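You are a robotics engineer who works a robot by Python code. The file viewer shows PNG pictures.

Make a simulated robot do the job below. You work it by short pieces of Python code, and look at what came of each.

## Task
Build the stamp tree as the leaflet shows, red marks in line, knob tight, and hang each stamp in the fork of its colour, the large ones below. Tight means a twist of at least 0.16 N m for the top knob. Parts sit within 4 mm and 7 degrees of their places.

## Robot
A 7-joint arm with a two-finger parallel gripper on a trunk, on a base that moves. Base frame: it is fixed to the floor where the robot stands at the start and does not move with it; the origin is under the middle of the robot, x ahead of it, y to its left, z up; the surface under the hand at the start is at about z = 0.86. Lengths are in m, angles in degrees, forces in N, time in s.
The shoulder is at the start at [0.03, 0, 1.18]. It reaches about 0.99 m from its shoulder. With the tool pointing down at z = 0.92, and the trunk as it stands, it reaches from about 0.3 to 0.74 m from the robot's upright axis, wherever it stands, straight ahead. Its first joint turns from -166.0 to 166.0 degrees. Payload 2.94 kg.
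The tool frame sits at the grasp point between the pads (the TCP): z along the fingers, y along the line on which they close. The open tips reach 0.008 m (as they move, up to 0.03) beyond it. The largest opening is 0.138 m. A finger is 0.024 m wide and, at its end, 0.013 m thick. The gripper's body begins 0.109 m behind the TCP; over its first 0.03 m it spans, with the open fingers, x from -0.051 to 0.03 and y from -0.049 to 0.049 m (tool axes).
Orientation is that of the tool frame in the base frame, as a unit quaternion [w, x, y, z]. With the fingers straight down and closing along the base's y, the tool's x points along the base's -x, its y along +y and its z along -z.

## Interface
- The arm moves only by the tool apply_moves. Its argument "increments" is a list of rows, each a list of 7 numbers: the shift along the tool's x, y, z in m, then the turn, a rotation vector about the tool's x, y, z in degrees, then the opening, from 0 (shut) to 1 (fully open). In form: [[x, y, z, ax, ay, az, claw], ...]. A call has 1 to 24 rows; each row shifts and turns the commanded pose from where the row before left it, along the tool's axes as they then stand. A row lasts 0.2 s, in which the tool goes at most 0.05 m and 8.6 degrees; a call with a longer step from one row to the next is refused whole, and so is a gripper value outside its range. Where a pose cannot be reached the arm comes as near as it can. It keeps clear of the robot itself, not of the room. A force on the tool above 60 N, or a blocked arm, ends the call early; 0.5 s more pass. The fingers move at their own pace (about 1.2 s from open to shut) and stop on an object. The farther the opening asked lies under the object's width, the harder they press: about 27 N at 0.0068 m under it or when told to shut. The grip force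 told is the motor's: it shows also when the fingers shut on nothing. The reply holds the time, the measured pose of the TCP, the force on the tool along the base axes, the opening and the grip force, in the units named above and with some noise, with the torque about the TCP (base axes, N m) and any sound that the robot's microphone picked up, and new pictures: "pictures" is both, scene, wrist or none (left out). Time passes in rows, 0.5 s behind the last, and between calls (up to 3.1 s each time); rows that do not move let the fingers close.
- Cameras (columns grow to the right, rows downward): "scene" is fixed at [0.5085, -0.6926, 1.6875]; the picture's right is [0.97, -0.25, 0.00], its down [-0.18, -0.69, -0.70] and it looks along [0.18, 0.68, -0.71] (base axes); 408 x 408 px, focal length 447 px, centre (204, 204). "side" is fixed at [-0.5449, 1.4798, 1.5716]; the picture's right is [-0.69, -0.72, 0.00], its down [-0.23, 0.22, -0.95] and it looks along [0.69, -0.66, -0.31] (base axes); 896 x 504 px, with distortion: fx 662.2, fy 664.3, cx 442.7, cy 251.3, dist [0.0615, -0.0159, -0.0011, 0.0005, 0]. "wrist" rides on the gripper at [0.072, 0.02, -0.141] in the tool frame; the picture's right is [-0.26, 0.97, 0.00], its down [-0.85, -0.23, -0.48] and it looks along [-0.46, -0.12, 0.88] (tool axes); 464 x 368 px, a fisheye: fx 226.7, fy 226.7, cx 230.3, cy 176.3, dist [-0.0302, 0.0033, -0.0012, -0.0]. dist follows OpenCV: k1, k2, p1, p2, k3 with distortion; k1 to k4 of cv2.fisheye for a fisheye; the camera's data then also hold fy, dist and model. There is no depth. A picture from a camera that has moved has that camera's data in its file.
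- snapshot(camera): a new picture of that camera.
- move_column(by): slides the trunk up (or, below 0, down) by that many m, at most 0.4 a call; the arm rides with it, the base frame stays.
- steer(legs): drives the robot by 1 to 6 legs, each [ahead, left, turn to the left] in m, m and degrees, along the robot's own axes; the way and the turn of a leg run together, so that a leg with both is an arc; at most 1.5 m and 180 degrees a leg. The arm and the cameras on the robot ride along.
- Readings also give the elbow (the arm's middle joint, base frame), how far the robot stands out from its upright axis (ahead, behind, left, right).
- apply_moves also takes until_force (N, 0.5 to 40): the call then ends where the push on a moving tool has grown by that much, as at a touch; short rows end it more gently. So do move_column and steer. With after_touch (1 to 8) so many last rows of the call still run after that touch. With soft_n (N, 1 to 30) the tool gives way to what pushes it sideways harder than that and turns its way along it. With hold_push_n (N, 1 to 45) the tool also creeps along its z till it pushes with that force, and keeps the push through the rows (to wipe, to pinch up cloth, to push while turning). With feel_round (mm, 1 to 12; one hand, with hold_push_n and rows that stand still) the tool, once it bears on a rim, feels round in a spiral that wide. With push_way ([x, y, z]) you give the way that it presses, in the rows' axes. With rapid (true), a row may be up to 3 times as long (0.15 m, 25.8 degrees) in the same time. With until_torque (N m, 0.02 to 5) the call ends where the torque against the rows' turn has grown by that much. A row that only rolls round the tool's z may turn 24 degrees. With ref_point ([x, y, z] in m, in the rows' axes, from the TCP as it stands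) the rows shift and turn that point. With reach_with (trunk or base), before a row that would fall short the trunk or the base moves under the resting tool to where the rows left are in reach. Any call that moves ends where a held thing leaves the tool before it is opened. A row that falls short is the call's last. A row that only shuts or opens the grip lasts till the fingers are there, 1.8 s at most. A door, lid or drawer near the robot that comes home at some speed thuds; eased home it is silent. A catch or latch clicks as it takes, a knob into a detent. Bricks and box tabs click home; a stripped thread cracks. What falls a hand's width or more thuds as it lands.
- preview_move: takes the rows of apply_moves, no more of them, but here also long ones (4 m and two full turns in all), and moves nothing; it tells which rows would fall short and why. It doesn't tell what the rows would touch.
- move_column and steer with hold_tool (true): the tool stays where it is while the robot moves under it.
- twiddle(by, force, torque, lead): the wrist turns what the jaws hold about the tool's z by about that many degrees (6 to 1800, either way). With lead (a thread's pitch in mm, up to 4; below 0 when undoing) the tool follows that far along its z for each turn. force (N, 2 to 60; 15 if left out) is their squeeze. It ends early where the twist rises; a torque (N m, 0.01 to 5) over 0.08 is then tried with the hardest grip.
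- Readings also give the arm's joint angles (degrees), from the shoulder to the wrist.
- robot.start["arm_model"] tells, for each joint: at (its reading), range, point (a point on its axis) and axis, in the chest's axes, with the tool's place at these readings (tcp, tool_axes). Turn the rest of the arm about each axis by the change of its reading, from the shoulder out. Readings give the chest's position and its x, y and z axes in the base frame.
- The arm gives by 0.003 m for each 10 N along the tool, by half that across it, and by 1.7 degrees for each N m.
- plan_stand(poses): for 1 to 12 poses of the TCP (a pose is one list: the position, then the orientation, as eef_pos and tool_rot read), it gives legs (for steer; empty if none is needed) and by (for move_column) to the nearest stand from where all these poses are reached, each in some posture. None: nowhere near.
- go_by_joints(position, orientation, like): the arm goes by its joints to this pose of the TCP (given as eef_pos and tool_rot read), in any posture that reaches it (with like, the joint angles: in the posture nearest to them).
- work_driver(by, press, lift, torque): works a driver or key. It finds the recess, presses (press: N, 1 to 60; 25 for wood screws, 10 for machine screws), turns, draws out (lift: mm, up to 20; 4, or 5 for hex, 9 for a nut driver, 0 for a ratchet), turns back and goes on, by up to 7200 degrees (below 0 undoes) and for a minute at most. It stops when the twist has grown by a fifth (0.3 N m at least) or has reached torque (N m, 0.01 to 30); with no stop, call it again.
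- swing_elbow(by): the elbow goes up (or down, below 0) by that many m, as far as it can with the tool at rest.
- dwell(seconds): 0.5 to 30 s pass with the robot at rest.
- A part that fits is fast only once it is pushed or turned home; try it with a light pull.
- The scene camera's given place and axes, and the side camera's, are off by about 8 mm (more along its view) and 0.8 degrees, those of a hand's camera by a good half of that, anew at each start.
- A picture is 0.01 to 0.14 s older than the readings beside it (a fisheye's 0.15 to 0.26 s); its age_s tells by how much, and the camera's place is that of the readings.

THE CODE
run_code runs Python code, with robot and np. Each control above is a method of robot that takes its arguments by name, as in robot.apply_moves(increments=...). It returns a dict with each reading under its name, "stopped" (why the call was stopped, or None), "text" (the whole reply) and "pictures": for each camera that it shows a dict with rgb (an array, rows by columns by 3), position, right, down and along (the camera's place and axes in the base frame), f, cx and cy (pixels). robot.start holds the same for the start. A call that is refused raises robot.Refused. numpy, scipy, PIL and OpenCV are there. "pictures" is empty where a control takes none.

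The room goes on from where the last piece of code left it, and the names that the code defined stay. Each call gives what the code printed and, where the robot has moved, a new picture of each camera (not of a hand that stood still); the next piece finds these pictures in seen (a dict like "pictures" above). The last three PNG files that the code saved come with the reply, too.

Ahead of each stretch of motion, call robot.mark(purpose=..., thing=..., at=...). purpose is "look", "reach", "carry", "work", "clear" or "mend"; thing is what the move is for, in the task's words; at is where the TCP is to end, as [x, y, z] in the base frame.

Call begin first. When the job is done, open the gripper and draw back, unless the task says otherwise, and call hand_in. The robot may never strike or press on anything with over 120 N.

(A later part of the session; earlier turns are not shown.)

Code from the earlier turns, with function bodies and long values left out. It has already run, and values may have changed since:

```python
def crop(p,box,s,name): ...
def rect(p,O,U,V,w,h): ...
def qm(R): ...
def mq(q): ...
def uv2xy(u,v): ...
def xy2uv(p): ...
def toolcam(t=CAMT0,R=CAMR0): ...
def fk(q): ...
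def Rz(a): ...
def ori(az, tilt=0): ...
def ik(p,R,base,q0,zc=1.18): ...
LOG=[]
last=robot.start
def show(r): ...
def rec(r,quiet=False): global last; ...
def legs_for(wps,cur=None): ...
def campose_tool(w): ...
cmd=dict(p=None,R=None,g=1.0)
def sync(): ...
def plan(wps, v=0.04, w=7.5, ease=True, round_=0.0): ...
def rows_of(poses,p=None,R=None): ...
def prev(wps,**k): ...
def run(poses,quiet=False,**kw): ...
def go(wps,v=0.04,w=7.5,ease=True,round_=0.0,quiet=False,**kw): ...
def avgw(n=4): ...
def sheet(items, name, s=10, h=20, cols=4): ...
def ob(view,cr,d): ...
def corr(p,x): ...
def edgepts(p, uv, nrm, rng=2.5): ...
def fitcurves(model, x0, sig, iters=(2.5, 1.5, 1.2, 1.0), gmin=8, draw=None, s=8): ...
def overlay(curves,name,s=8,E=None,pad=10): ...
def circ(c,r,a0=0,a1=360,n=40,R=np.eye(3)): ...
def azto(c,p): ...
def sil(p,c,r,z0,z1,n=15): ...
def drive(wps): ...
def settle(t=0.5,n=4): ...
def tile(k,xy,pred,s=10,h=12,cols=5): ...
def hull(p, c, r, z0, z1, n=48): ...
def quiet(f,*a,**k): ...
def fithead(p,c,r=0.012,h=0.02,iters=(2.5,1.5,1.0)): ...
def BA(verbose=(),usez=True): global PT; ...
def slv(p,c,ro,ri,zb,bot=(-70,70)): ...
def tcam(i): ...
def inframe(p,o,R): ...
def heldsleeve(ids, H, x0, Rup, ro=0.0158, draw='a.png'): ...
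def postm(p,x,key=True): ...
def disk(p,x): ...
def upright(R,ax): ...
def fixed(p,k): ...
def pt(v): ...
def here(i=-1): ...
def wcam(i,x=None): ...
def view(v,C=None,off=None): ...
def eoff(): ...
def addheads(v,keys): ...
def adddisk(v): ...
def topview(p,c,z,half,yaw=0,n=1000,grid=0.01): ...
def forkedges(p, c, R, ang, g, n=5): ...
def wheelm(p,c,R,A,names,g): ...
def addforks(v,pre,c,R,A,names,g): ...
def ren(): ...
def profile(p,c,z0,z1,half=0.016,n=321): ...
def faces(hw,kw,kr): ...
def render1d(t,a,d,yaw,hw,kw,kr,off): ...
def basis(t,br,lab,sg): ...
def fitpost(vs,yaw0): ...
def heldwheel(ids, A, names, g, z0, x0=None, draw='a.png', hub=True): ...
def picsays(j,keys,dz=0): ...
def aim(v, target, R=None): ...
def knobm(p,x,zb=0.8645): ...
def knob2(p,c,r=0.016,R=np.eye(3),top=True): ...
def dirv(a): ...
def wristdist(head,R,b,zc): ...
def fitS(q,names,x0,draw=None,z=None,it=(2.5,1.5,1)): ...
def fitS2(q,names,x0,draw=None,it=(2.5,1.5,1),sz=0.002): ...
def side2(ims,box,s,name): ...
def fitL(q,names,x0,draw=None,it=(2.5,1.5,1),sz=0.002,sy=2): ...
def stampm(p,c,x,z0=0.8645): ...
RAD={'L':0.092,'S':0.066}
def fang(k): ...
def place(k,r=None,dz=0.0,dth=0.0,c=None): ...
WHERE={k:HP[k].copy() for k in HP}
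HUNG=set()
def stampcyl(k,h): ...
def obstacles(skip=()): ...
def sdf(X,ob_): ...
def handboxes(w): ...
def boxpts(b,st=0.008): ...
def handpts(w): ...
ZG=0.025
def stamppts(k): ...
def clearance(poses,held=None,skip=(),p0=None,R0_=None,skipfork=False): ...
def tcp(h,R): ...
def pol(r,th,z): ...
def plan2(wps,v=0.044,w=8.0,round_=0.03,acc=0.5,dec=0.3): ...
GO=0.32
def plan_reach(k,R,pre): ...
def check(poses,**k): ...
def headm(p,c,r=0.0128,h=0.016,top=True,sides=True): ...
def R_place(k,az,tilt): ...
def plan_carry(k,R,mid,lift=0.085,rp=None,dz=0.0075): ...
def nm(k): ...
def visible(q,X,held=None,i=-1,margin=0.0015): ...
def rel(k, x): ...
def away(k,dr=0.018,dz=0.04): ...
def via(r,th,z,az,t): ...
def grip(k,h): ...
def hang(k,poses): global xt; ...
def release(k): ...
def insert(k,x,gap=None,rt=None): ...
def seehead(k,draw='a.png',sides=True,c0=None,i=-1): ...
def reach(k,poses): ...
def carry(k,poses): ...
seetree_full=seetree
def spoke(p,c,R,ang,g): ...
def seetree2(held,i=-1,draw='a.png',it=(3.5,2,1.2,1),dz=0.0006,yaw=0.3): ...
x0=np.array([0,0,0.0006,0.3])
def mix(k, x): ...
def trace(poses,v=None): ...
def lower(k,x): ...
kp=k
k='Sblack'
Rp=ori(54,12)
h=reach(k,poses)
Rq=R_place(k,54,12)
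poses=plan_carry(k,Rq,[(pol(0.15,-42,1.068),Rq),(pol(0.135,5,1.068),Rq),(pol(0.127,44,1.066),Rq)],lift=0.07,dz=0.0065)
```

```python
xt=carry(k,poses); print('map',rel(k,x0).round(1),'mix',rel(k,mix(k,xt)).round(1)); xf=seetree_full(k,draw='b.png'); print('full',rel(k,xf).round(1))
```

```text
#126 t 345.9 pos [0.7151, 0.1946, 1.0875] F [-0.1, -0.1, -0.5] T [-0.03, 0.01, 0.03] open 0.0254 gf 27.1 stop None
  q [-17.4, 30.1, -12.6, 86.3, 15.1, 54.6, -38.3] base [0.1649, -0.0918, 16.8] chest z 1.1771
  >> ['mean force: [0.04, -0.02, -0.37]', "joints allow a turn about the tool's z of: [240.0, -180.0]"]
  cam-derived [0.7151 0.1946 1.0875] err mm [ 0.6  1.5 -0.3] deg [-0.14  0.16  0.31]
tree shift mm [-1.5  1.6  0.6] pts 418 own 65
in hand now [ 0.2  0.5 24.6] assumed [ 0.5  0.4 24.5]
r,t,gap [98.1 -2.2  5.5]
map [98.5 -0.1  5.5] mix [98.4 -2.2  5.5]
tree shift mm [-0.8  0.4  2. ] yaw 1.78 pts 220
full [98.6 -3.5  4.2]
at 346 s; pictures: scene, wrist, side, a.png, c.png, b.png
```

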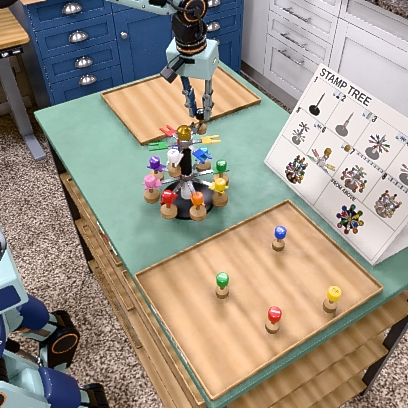

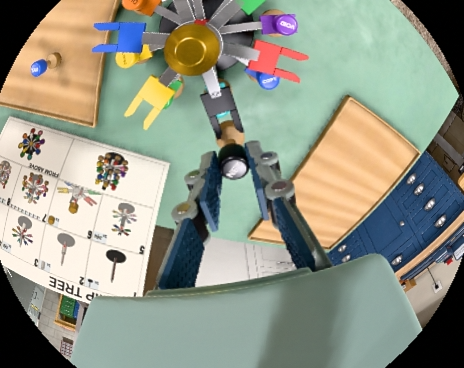

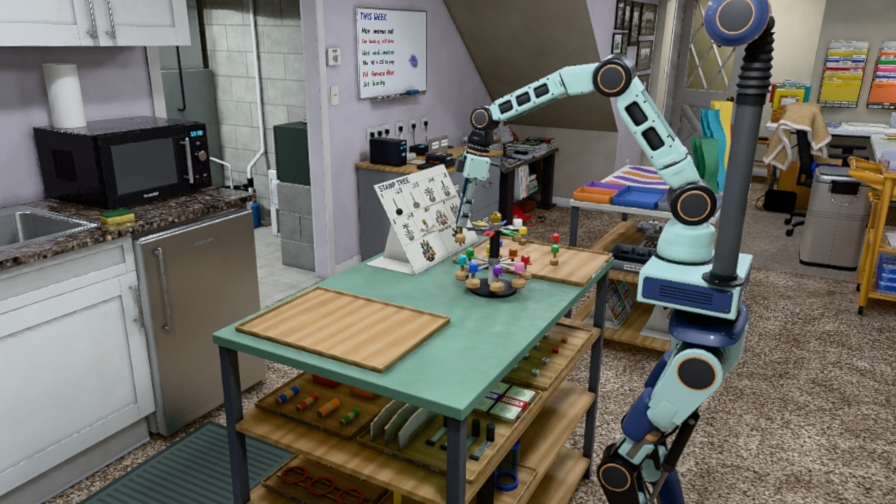

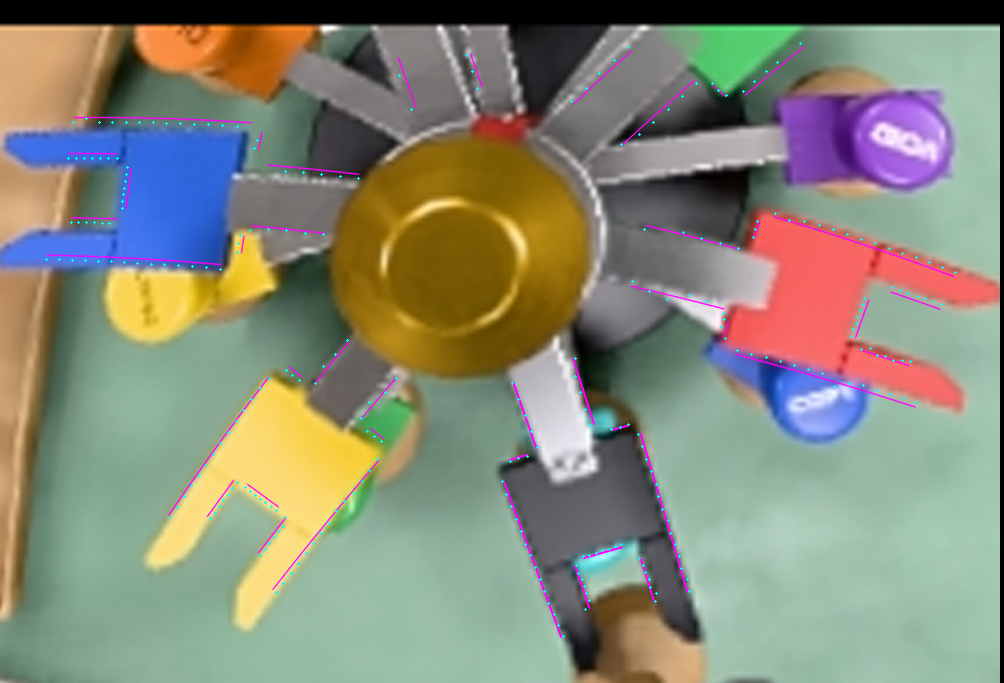

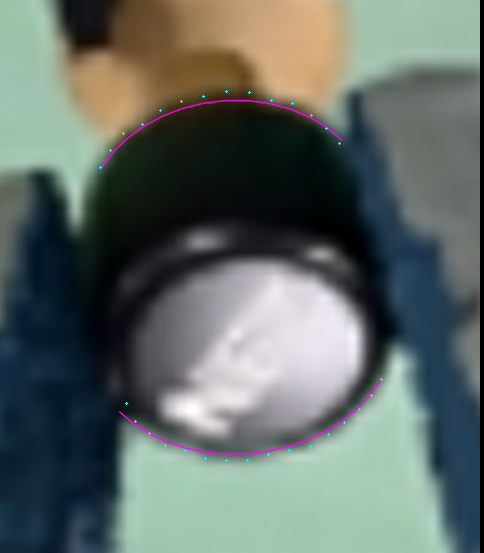

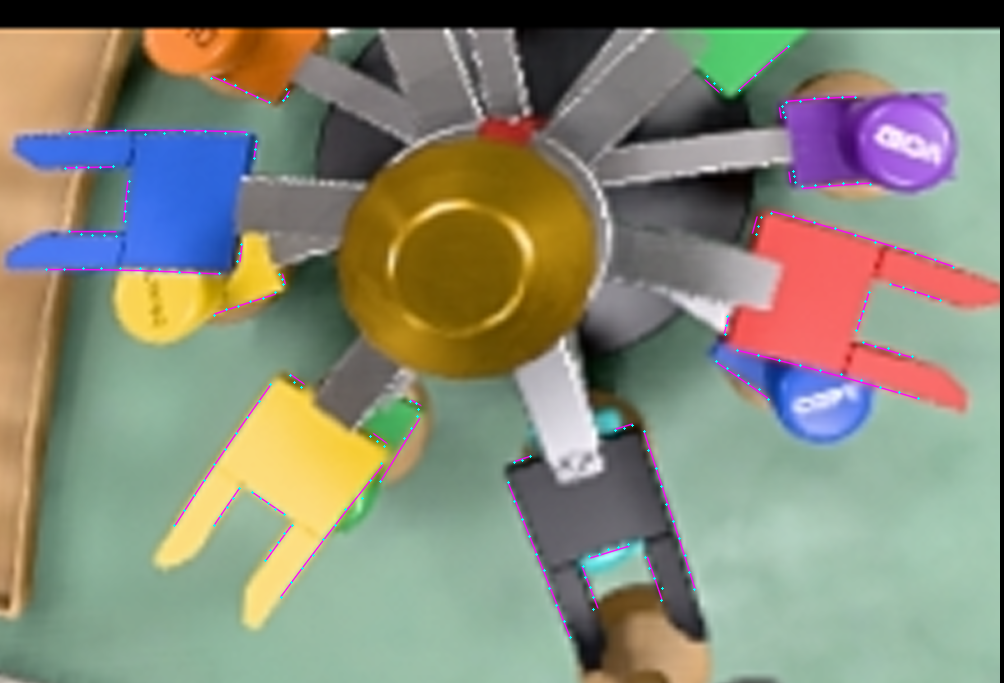

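```python
def lower(k,x):
    r,t,g=rel(k,x)/1e3; a=fang(k)+x[3]; er,et=dirv(a),dirv(a+90); c=cmd['p'].copy(); dr=RAD[k[0]]+0.0003-r
    d=er*(dr*0.8 if abs(dr)>0.0006 else 0)-et*(t*0.7 if abs(t)>0.0007 else 0)
    res=go([(c+d-[0,0,max(g-0.003,0.001)],None,None),(c+d-[0,0,g+0.0055],None,None)],v=0.0018,ease=False,until_force=2.6,soft_n=1)
    print('r,t,gap',rel(k,x).round(1)); return res
seetree=lambda k: seetree_full(k)
xt=insert(k,xf,rt=0.0665); r,t,g=rel(k,xt); print('map',rel(k,x0).round(1))
assert not last['stopped'] and abs(r-66)<4 and abs(t)<2.2
res=lower(k,xt); avgw(4); crop(LOG[-1]['w'],(170,80,300,210),6,'b.png')
```

```text
#127 t 347.8 pos [0.6956, 0.1683, 1.0853] F [-0.7, 0.1, 0.1] T [-0.02, -0.03, 0.0] open 0.0254 gf 26.8 stop None
  q [-16.4, 25.7, -12.7, 93.3, 14.9, 52.1, -40.4] base [0.1649, -0.0918, 16.8] chest z 1.1771
  >> ["joints allow a turn about the tool's z of: [240.0, -180.0]"]
  cam-derived [0.6956 0.1683 1.0853] err mm [ 1.4  0.2 -2.5] deg [-0.14  0.16  0.31]
tree shift mm [-0.3 -0.9 -0.3] yaw 1.54 pts 245
r,t,gap [66.7 -0.5  4.2]
map [65.8  0.6  3.3]
#128 t 349.3 pos [0.6955, 0.1691, 1.0822] F [0.1, 0.3, 1.1] T [-0.01, 0.0, -0.02] open 0.0254 gf 27.0 stop stopped in row 5: the force on the tool changed by as much as was asked; the commanded pose now lies on the row's line, as far along as the tool got
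  q [-16.3, 25.9, -12.5, 93.7, 15.0, 51.5, -40.5] base [0.1649, -0.0918, 16.8] chest z 1.1771
  >> ["joints allow a turn about the tool's z of: [240.0, -180.0]", "stopped in row 5: the force on the tool changed by as much as was asked; the commanded pose now lies on the row's line, as far along as the tool got"]
  cam-derived [0.6955 0.1691 1.0822] err mm [1.3 1.  4. ] deg [-0.14  0.16  0.31]
r,t,gap [67.3  0.   1.1]
at 349 s; pictures: scene, wrist, side, a.png, b.png
```

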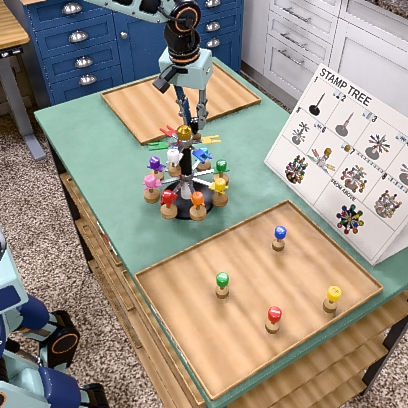

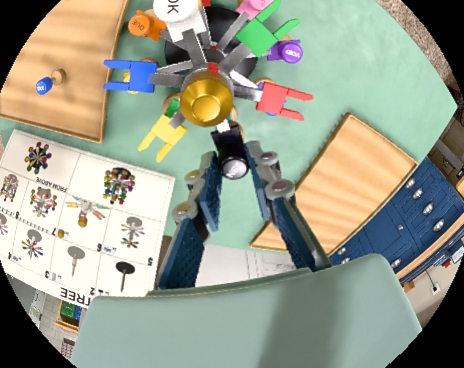

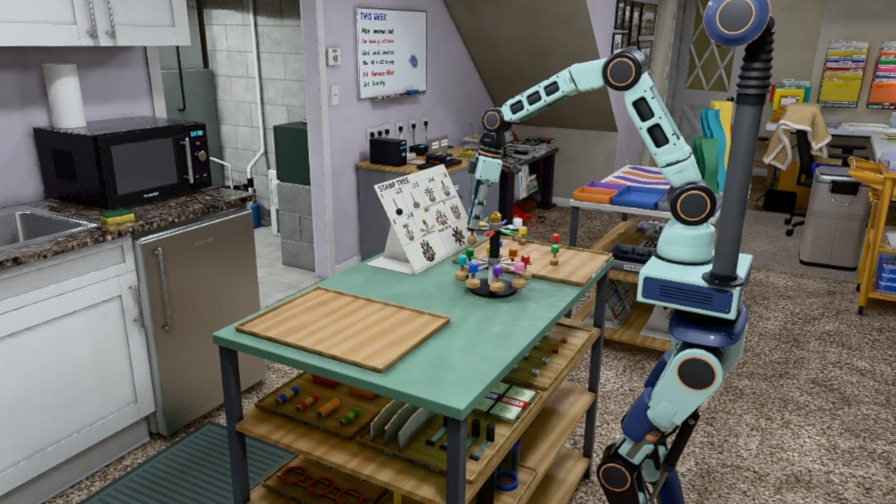

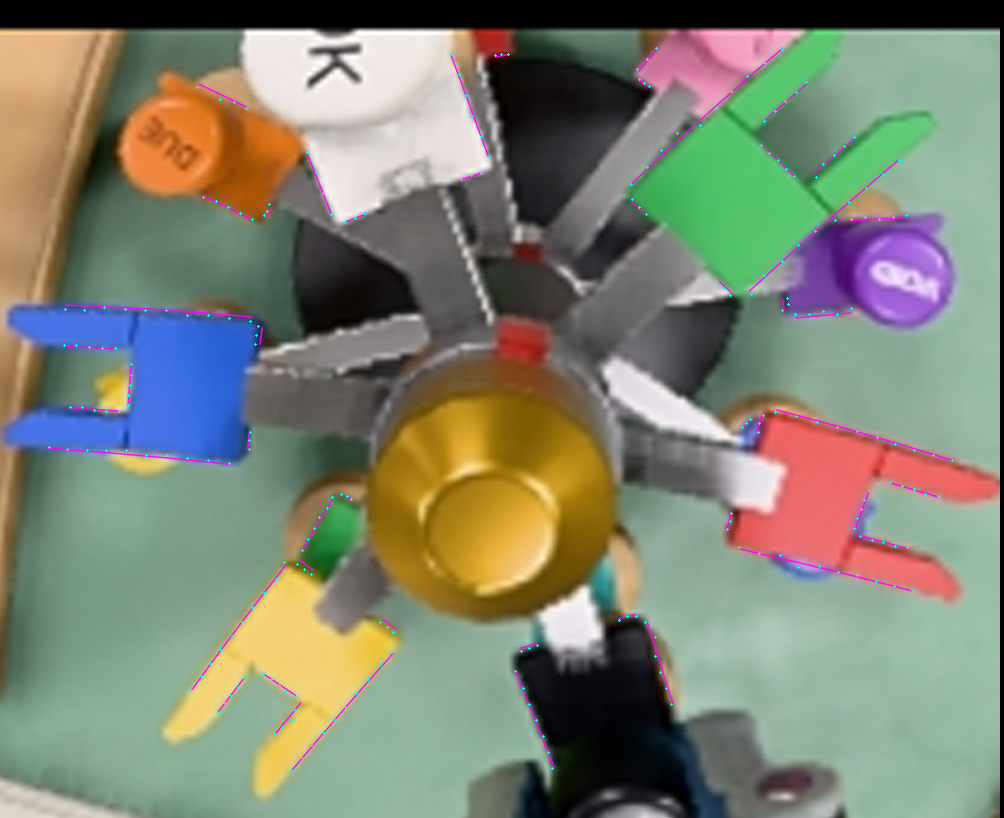

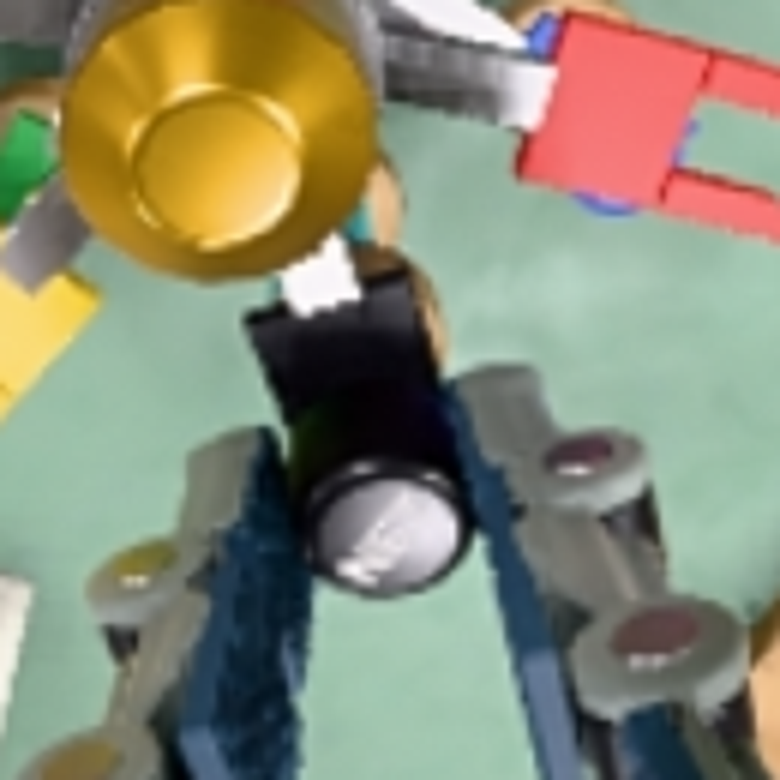

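```python
xf=seetree_full(k); r,t,g=rel(k,xf); print(r,t,g); assert abs(r-66)<2.5 and abs(t)<1.8
release(k)
yawW=205.75
for n_ in HUNG: WHERE[n_]=place(n_)
kp=k;k='Syellow'; Rp=ori(-4,12)
poses=plan_reach(k,Rp,[(cmd['p']+dirv(fang(kp))*0.012+[0,0,0.042],None,GO),via(0.12,5,1.10,38,12),via(0.2,-40,1.075,20,12)]); check(poses,skip=(k,)); trace(poses,np.array([0,0,ZG]))
```

```text
tree shift mm [0.3 0.9 1.2] yaw 1.61 pts 246
65.49244868857537 -0.6060027205719651 -0.40623870606548707
F [-0.3, 0.3, 0.0] open 0.0444
([('Sblack', (0.0093, 0)), ('forkSblack', (0.0152, 0)), ('forkSyellow', (0.0235, 0)), ('forkSred', (0.0251, 0))], 'wrist 0.549..0.646', 17)
every row is in reach
(0.072 55 1.076) (0.080 45 1.098) (0.095 20 1.100) (0.118 2 1.098) (0.135 -15 1.092) (0.159 -28 1.085) (0.189 -37 1.077) (0.220 -44 1.065) (0.253 -49 1.050) (0.288 -53 1.035) (0.323 -56 1.019) (0.359 -59 1.004) (0.396 -61 0.989) (0.430 -62 0.972) (0.442 -62 0.947) (0.444 -62 0.926) (0.445 -61 0.918)
at 350 s; pictures: scene, wrist, side, a.png, b.png
```

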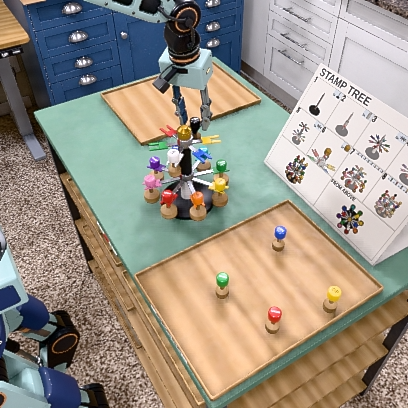

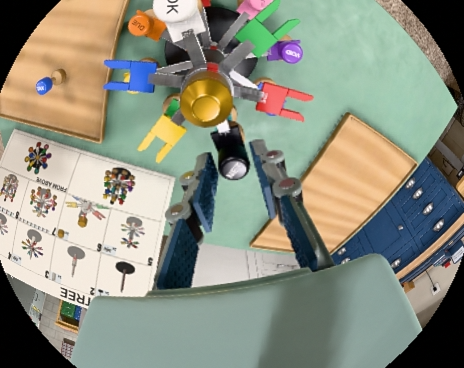

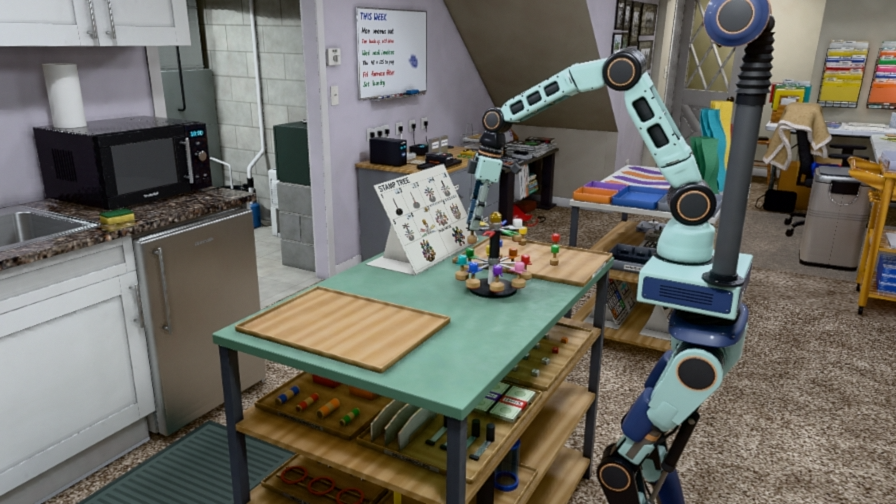

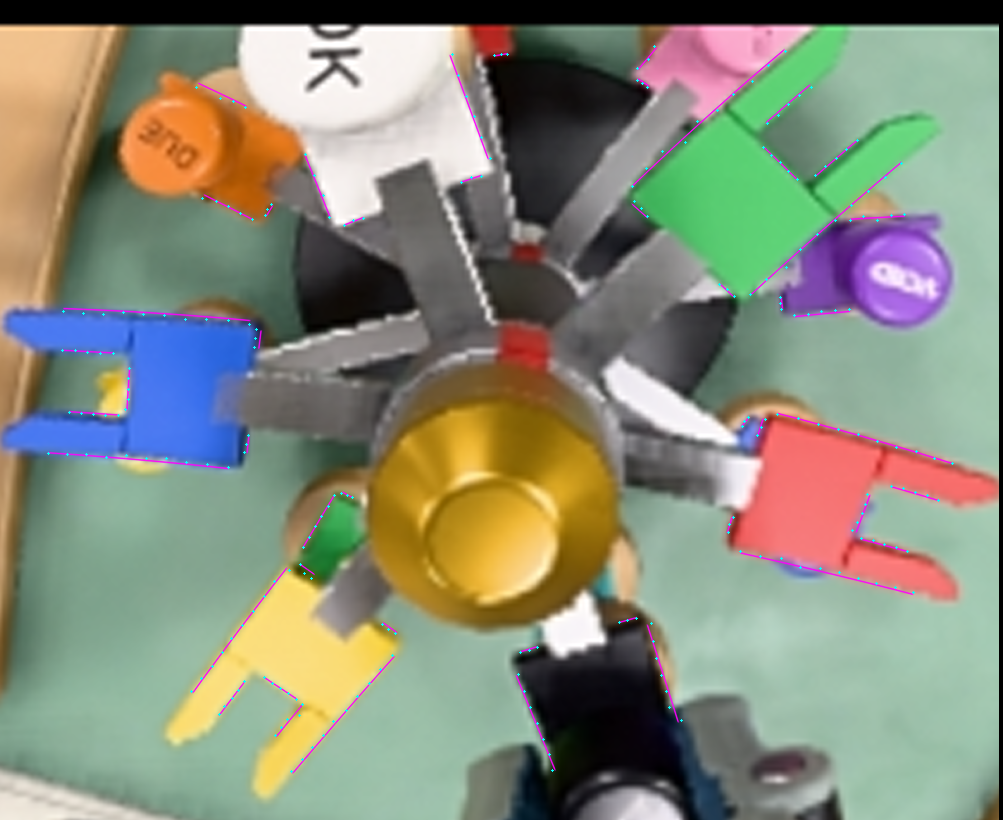

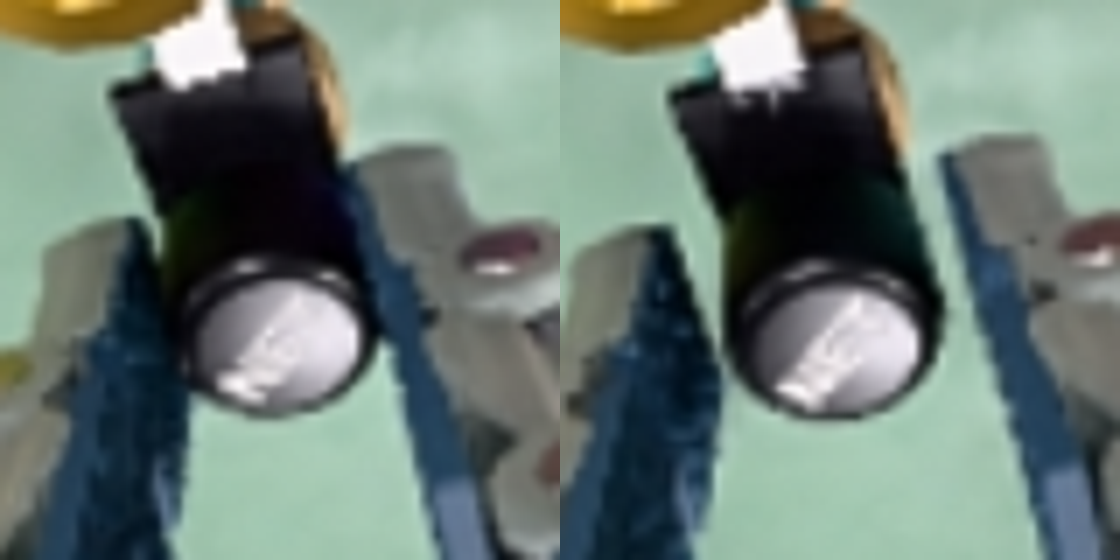

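```python
h=reach(k,poses)
```

```text
#130 t 353.7 pos [0.87, -0.2732, 0.9393] F [0.5, 0.0, 0.1] T [0.01, 0.0, 0.0] open 0.0444 gf 0.1 stop None
  q [21.8, 59.4, -24.0, 61.6, 29.2, 52.4, -28.0] base [0.1648, -0.0918, 16.8] chest z 1.1791
  >> ['mean force: [0.32, -0.26, -0.74]', "joints allow a turn about the tool's z of: [210.0, -180.0]"]
  cam-derived [ 0.87   -0.2732  0.9393] err mm [ 1.1 -1.3 -2.8] deg [ 0.08 -0.06 -0.02]
head seen [ 0.8731 -0.2713  0.9177] vs map mm [-1.   0.9  0. ] in tool mm [ 1.6  2.1 21.8]
at 354 s; pictures: scene, wrist, side, a.png
```

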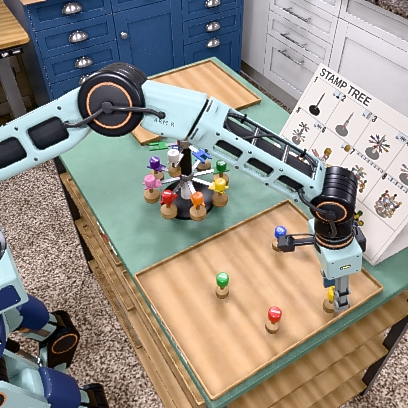

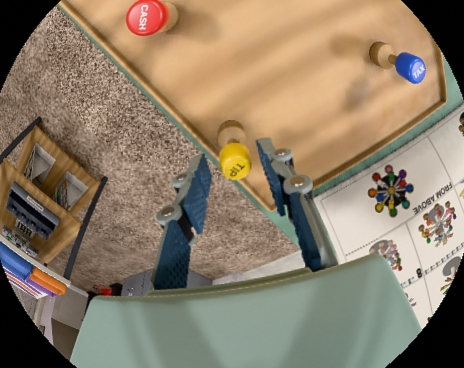

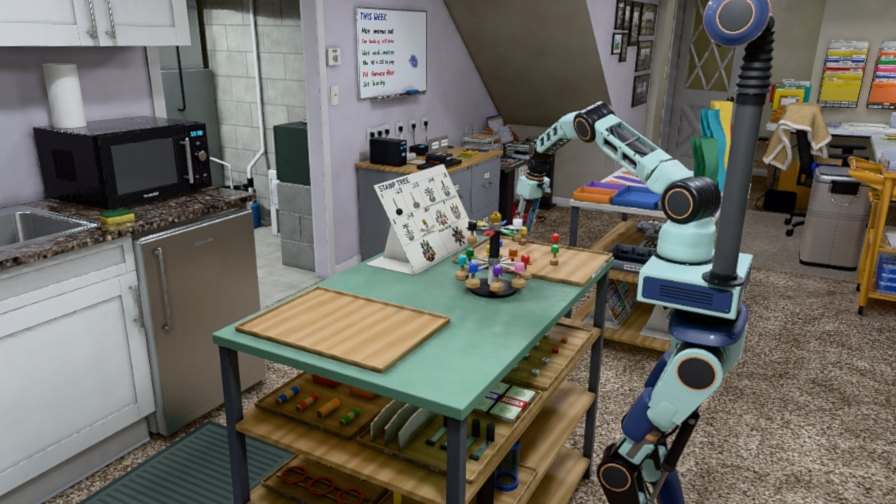

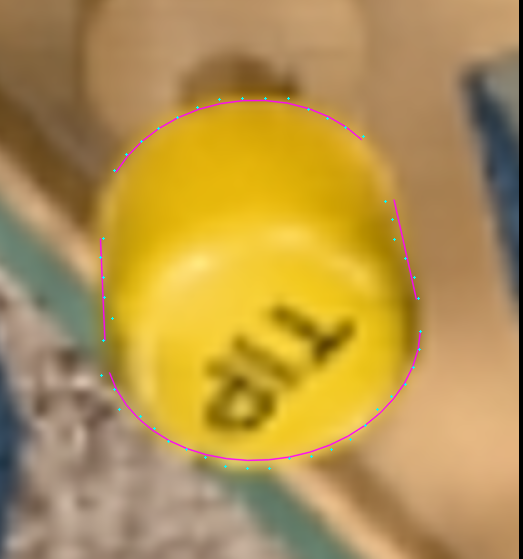

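```python
grip(k,h)
Rq=R_place(k,-4,12)
poses=plan_carry(k,Rq,[(pol(0.165,-28,1.066),Rq),(pol(0.125,-8,1.066),Rq)],lift=0.07,dz=0.007); check(poses,held=k); trace(poses)
```

```text
#131 t 354.6 pos [0.8686, -0.2705, 0.9431] F [0.4, -0.1, 0.6] T [-0.01, 0.02, 0.0] open 0.0256 gf 27.1 stop None
  q [21.5, 58.9, -24.1, 62.1, 29.1, 52.3, -27.8] base [0.1648, -0.0918, 16.8] chest z 1.1791
  >> ["joints allow a turn about the tool's z of: [210.0, -180.0]"]
  cam-derived [ 0.8686 -0.2705  0.9431] err mm [ 0.1  0.1 -1.4] deg [-0.28 -0.05  0.05]
in hand mm [ 0.9  0.3 25.8] from before [ 0.9 -0.4 25.8]
([('forkSyellow', (0.0086, 13)), ('Sblack', (0.0398, 13)), ('Sblue', (0.0454, 5)), ('Lgreen', (0.0495, 13))], 'wrist 0.566..0.648', 14)
every row is in reach
(0.443 -61 0.937) (0.442 -61 0.973) (0.417 -60 0.994) (0.379 -58 1.004) (0.341 -56 1.014) (0.304 -53 1.024) (0.268 -50 1.033) (0.233 -45 1.043) (0.201 -39 1.053) (0.171 -31 1.062) (0.143 -20 1.065) (0.122 -10 1.065) (0.105 -6 1.065) (0.097 -4 1.064)
at 355 s; pictures: scene, wrist, side, b.png
```

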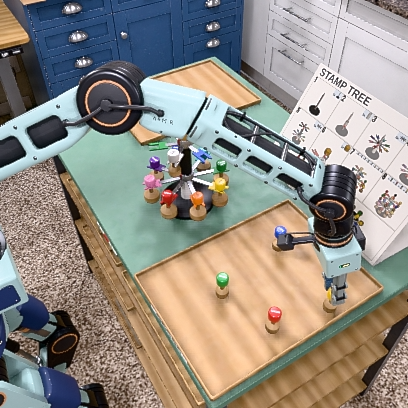

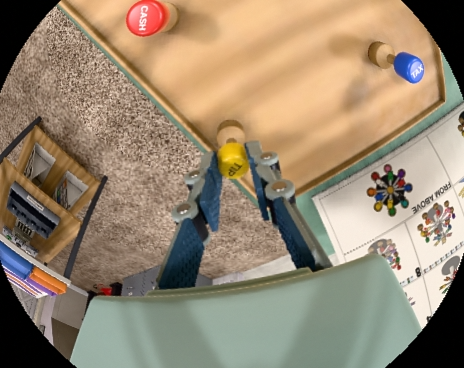

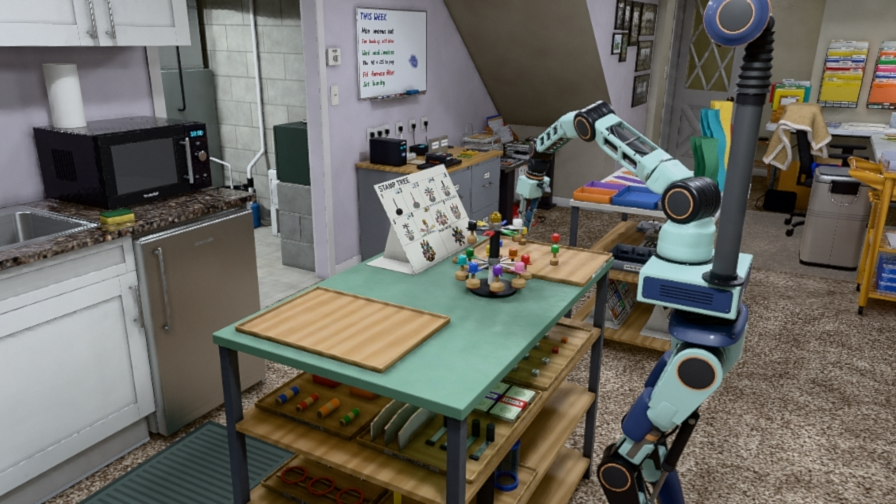

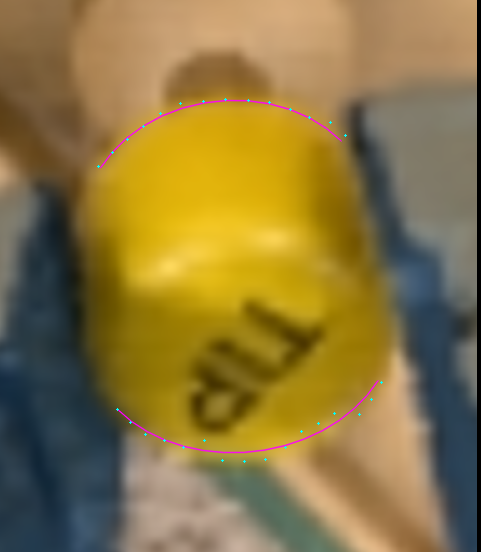

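```python
xt=carry(k,poses); print('map',rel(k,x0).round(1))
```

```text
#132 t 357.9 pos [0.7528, 0.1101, 1.0935] F [0.0, -0.3, -0.1] T [-0.02, 0.03, 0.02] open 0.0256 gf 26.8 stop None
  q [-27.0, 32.4, -32.6, 85.9, 15.2, 55.3, 13.6] base [0.1648, -0.0918, 16.8] chest z 1.1793
  >> ['mean force: [-0.31, 0.46, -0.14]', "joints allow a turn about the tool's z of: [180.0, -230.0]"]
  cam-derived [0.7528 0.1101 1.0935] err mm [ 0.2 -0.9  3.8] deg [ 0.36  0.1  -0.03]
tree shift mm [0.9 0.6 0.9] yaw 0.23 pts 189
in hand now [ 0.8  0.4 25.8] assumed [ 0.9  0.4 25.8]
r,t,gap [96.4 -1.8  9.9]
map [97.2 -1.3 10.2]
at 358 s; pictures: scene, wrist, side, a.png, c.png
```

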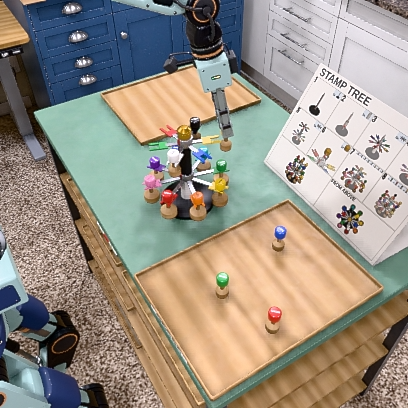

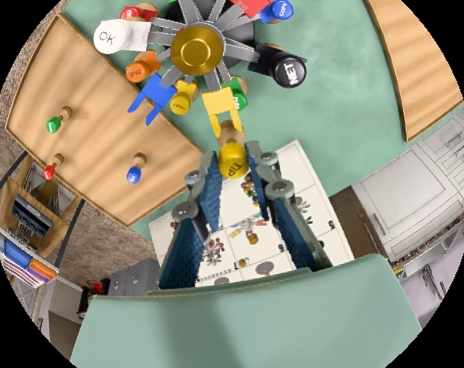

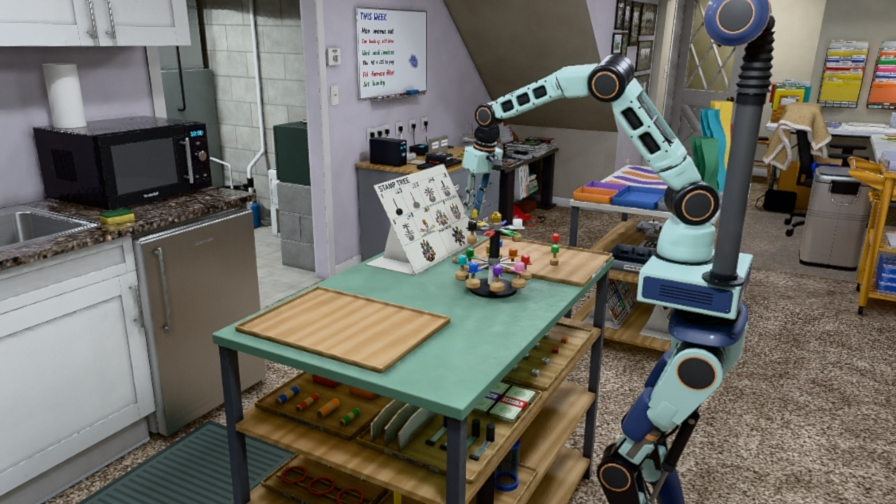

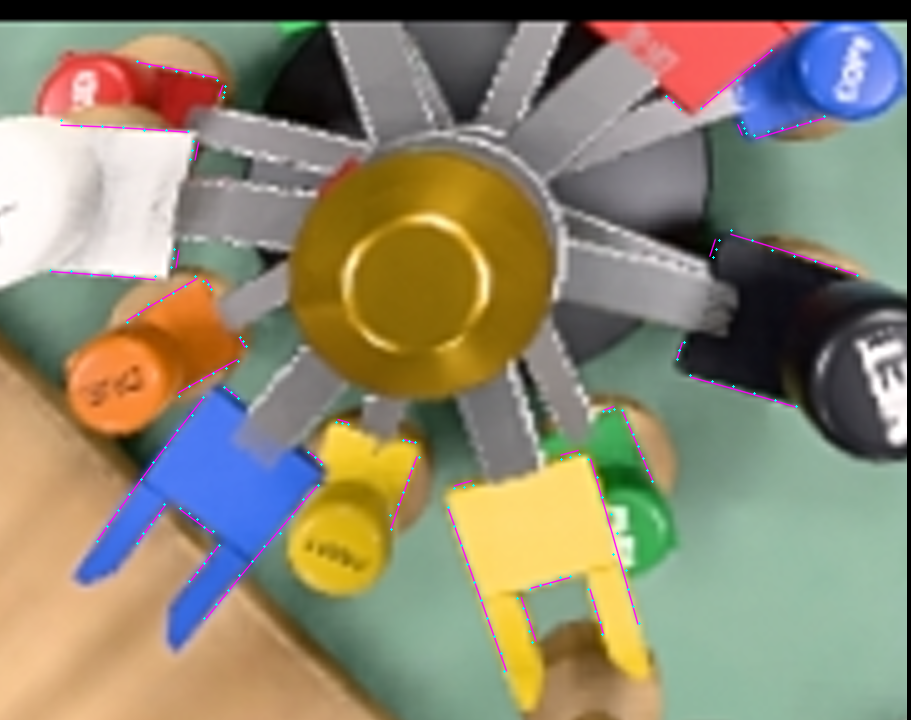

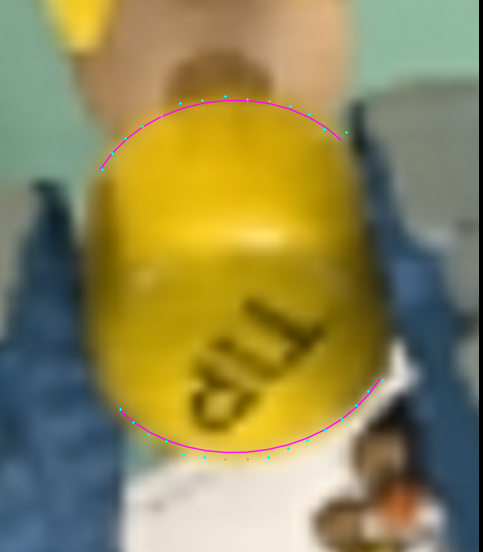

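```python
xt=insert(k,xt,rt=0.0665); r,t,g=rel(k,xt); print('map',rel(k,x0).round(1))
assert not last['stopped'] and abs(r-66)<4 and abs(t)<2.2
res=lower(k,xt); avgw(4); xf=seetree_full(k); print('now',rel(k,xf).round(1))
```

```text
#133 t 359.7 pos [0.7217, 0.1126, 1.091] F [0.4, 0.3, -0.8] T [0.02, 0.01, -0.03] open 0.0256 gf 26.9 stop None
  q [-30.6, 28.6, -33.3, 92.7, 13.4, 52.2, 15.7] base [0.1649, -0.0918, 16.8] chest z 1.1793
  >> ["joints allow a turn about the tool's z of: [190.0, -240.0]"]
  cam-derived [0.7217 0.1126 1.091 ] err mm [-1.2 -2.1  5.2] deg [ 0.36  0.1  -0.03]
tree shift mm [-0.9 -0.1  1.7] yaw 0.2 pts 225
r,t,gap [66.9 -0.6  6.6]
map [66.  -0.9  7.7]
#134 t 361.5 pos [0.7218, 0.1144, 1.0829] F [0.6, -0.9, 0.1] T [0.0, 0.01, 0.0] open 0.0256 gf 27.0 stop stopped in row 7: the force on the tool changed by as much as was asked; the commanded pose now lies on the row's line, as far along as the tool got
  q [-30.4, 29.1, -33.0, 93.2, 13.7, 51.2, 15.6] base [0.1648, -0.0918, 16.8] chest z 1.1792
  >> ["joints allow a turn about the tool's z of: [190.0, -240.0]", "stopped in row 7: the force on the tool changed by as much as was asked; the commanded pose now lies on the row's line, as far along as the tool got"]
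  cam-derived [0.7218 0.1144 1.0829] err mm [-0.6 -0.3  9.1] deg [ 0.36  0.1  -0.03]
r,t,gap [66.9  1.2 -1.5]
tree shift mm [0.2 0.9 1.1] yaw 0.24 pts 227
now [65.9  0.  -0.9]
at 361 s; pictures: scene, wrist, side, a.png
```

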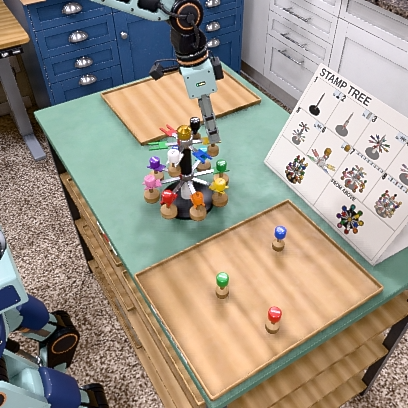

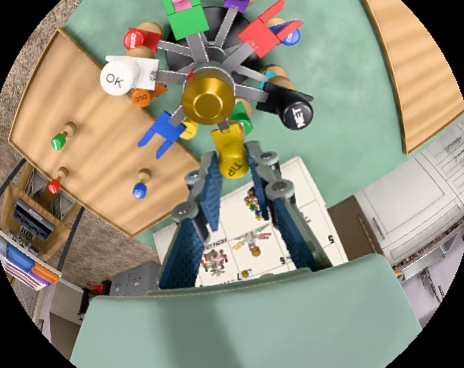

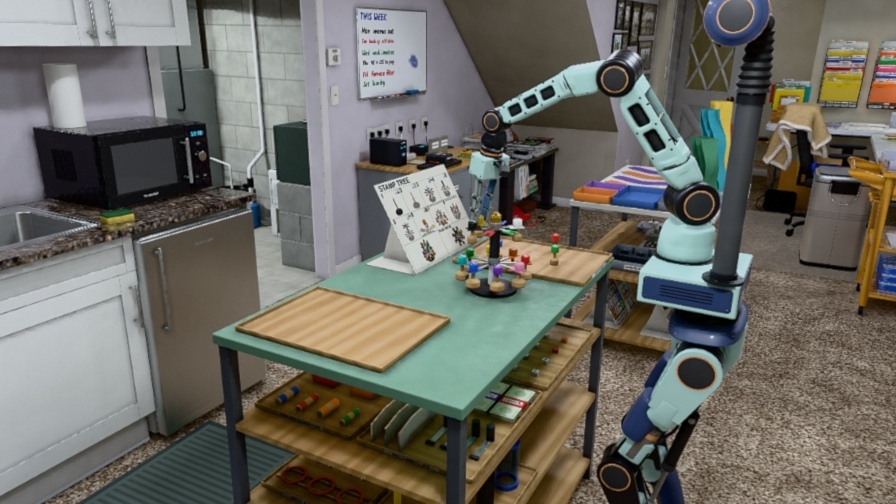

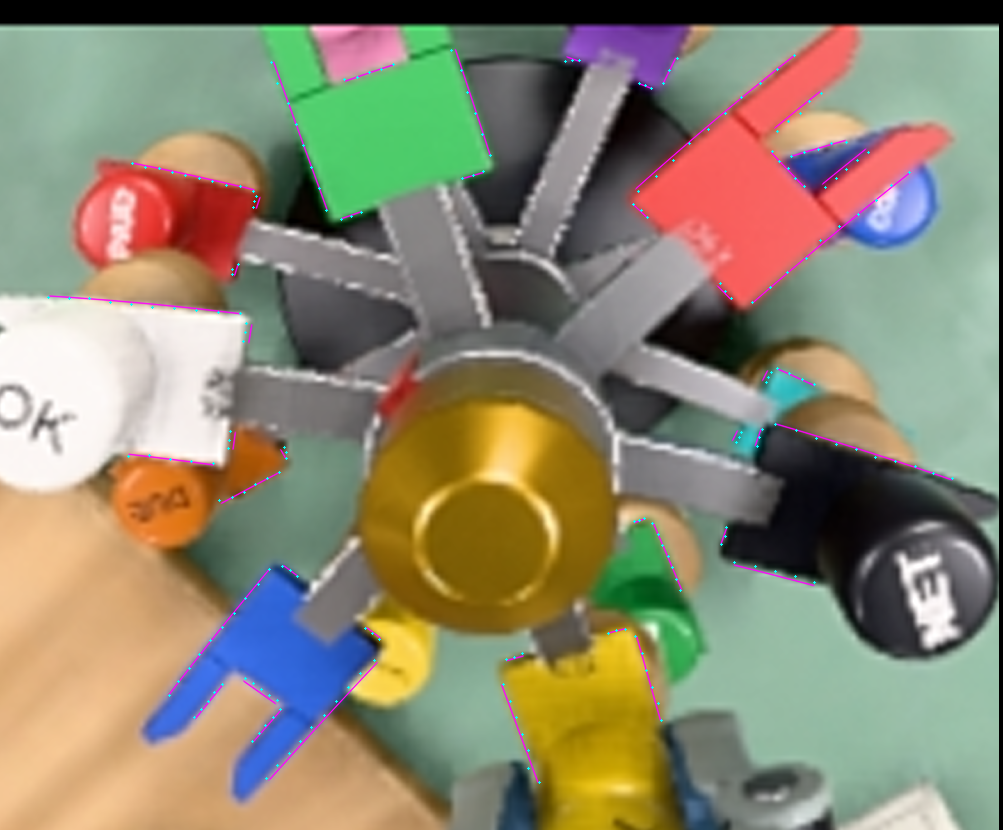

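```python
release(k)
kp=k;k='Sgreen'; Rp=ori(-4,12)
poses=plan_reach(k,Rp,[(cmd['p']+dirv(fang(kp))*0.006+[0,0,0.045],None,GO),via(0.125,-58,1.095,-4,12)]); ok=check(poses,skip=(k,)); trace(poses,np.array([0,0,ZG]))
cl=clearance(poses,skip=(k,))[0]
if ok and cl[0][1][0]>0.0065 and last['opening']>0.04: h=reach(k,poses)
```

```text
F [0.4, -0.2, -0.4] open 0.0439
([('Syellow', (0.0089, 0)), ('forkSyellow', (0.0156, 0)), ('Sblack', (0.0181, 0)), ('forkSblack', (0.023, 0))], 'wrist 0.420..0.553', 13)
every row is in reach
(0.069 -4 1.077) (0.073 -13 1.100) (0.089 -39 1.099) (0.116 -55 1.095) (0.143 -66 1.079) (0.170 -75 1.058) (0.200 -80 1.037) (0.231 -85 1.016) (0.264 -88 0.995) (0.293 -90 0.972) (0.301 -90 0.946) (0.301 -89 0.926) (0.301 -89 0.917) 
#136 t 365.1 pos [0.6639, -0.1821, 0.9405] F [0.5, 0.3, -0.8] T [0.04, 0.0, -0.01] open 0.0439 gf 0.0 stop None
  q [10.2, 30.3, -23.7, 118.1, 33.2, 25.3, -38.2] base [0.1648, -0.0918, 16.8] chest z 1.1787
  >> ['mean force: [0.13, 0.04, -0.08]', "joints allow a turn about the tool's z of: [240.0, -220.0]"]
  cam-derived [ 0.6639 -0.1821  0.9405] err mm [ 1.   0.5 -1.4] deg [0.07 0.05 0.09]
head seen [ 0.667  -0.1814  0.9174] vs map mm [-1.1  1.6  0. ] in tool mm [ 1.8  0.9 23.2]
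at 365 s; pictures: scene, wrist, side, b.png, a.png
```

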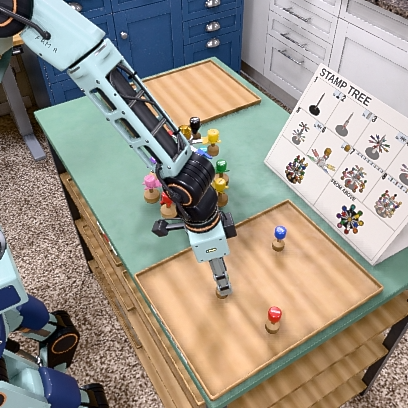

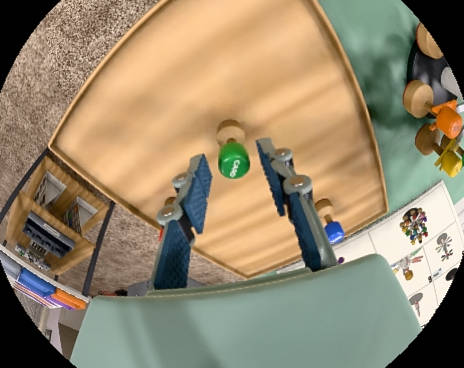

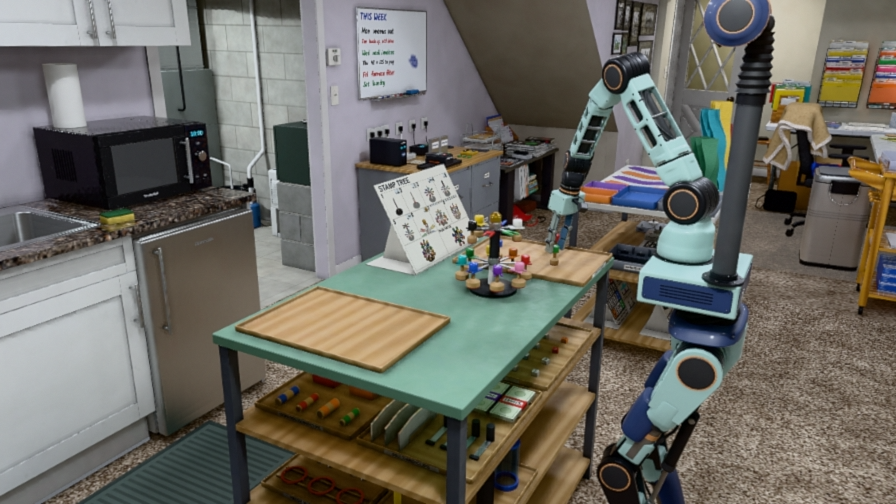

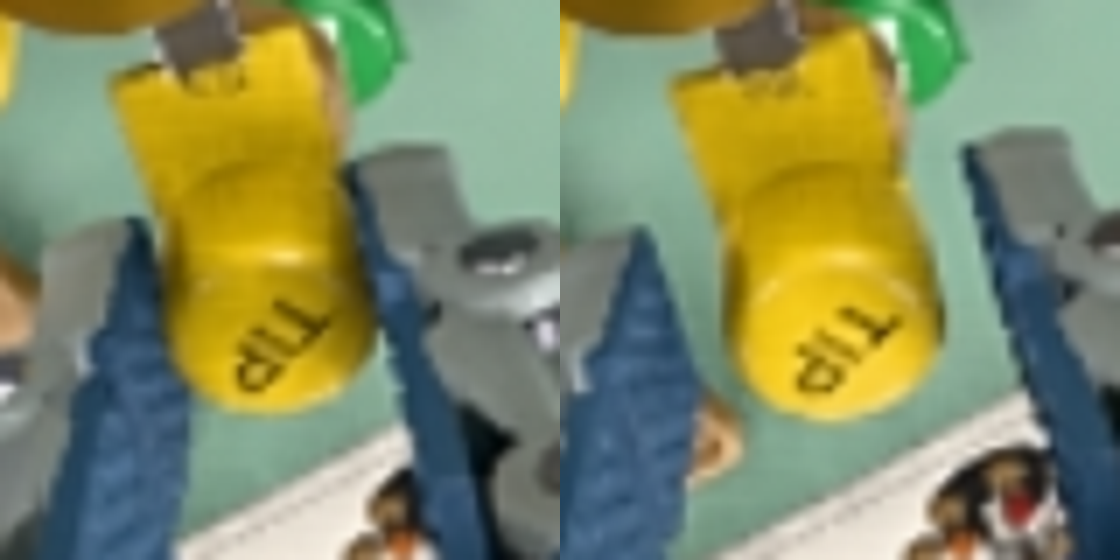

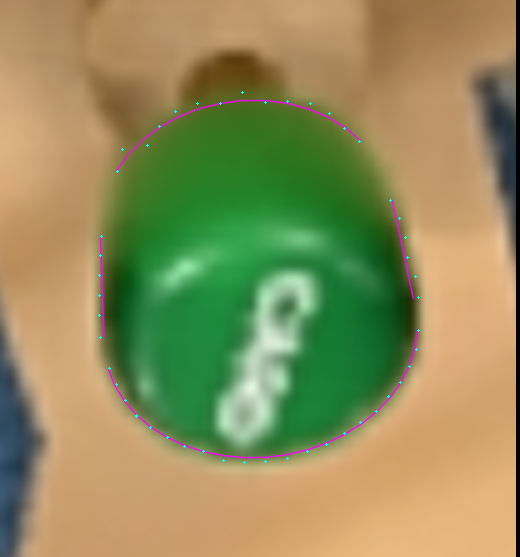

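```python
grip(k,h)
Rq=R_place(k,-4,12)
poses=plan_carry(k,Rq,[(pol(0.15,-140,1.067),Rq),(pol(0.127,-176,1.066),Rq)],lift=0.06,dz=0.008); check(poses,held=k); trace(poses)
```

```text
#137 t 365.8 pos [0.6639, -0.1819, 0.9419] F [-0.1, 1.2, 0.4] T [-0.02, -0.02, 0.04] open 0.0253 gf 27.0 stop None
  q [10.1, 30.2, -23.8, 118.1, 33.1, 25.4, -38.0] base [0.1648, -0.0918, 16.8] chest z 1.1787
  >> ["joints allow a turn about the tool's z of: [240.0, -220.0]"]
  cam-derived [ 0.6639 -0.1819  0.9419] err mm [ 1.2  0.7 -1.3] deg [-0.04 -0.06 -0.04]
in hand mm [ 1.7  0.8 24.7] from before [ 2.1  0.7 24.6]
([('forkSgreen', (0.0081, 12)), ('forkSwhite', (0.0431, 7)), ('Swhite', (0.0456, 12)), ('forkSred', (0.0488, 12))], 'wrist 0.356..0.428', 13)
every row is in reach
(0.300 -89 0.936) (0.297 -89 0.970) (0.272 -92 0.990) (0.241 -97 1.004) (0.212 -104 1.018) (0.187 -112 1.033) (0.167 -122 1.047) (0.154 -135 1.061) (0.140 -149 1.067) (0.129 -166 1.066) (0.119 -177 1.066) (0.104 178 1.065) (0.097 176 1.065)
at 366 s; pictures: scene, wrist, side, b.png
```

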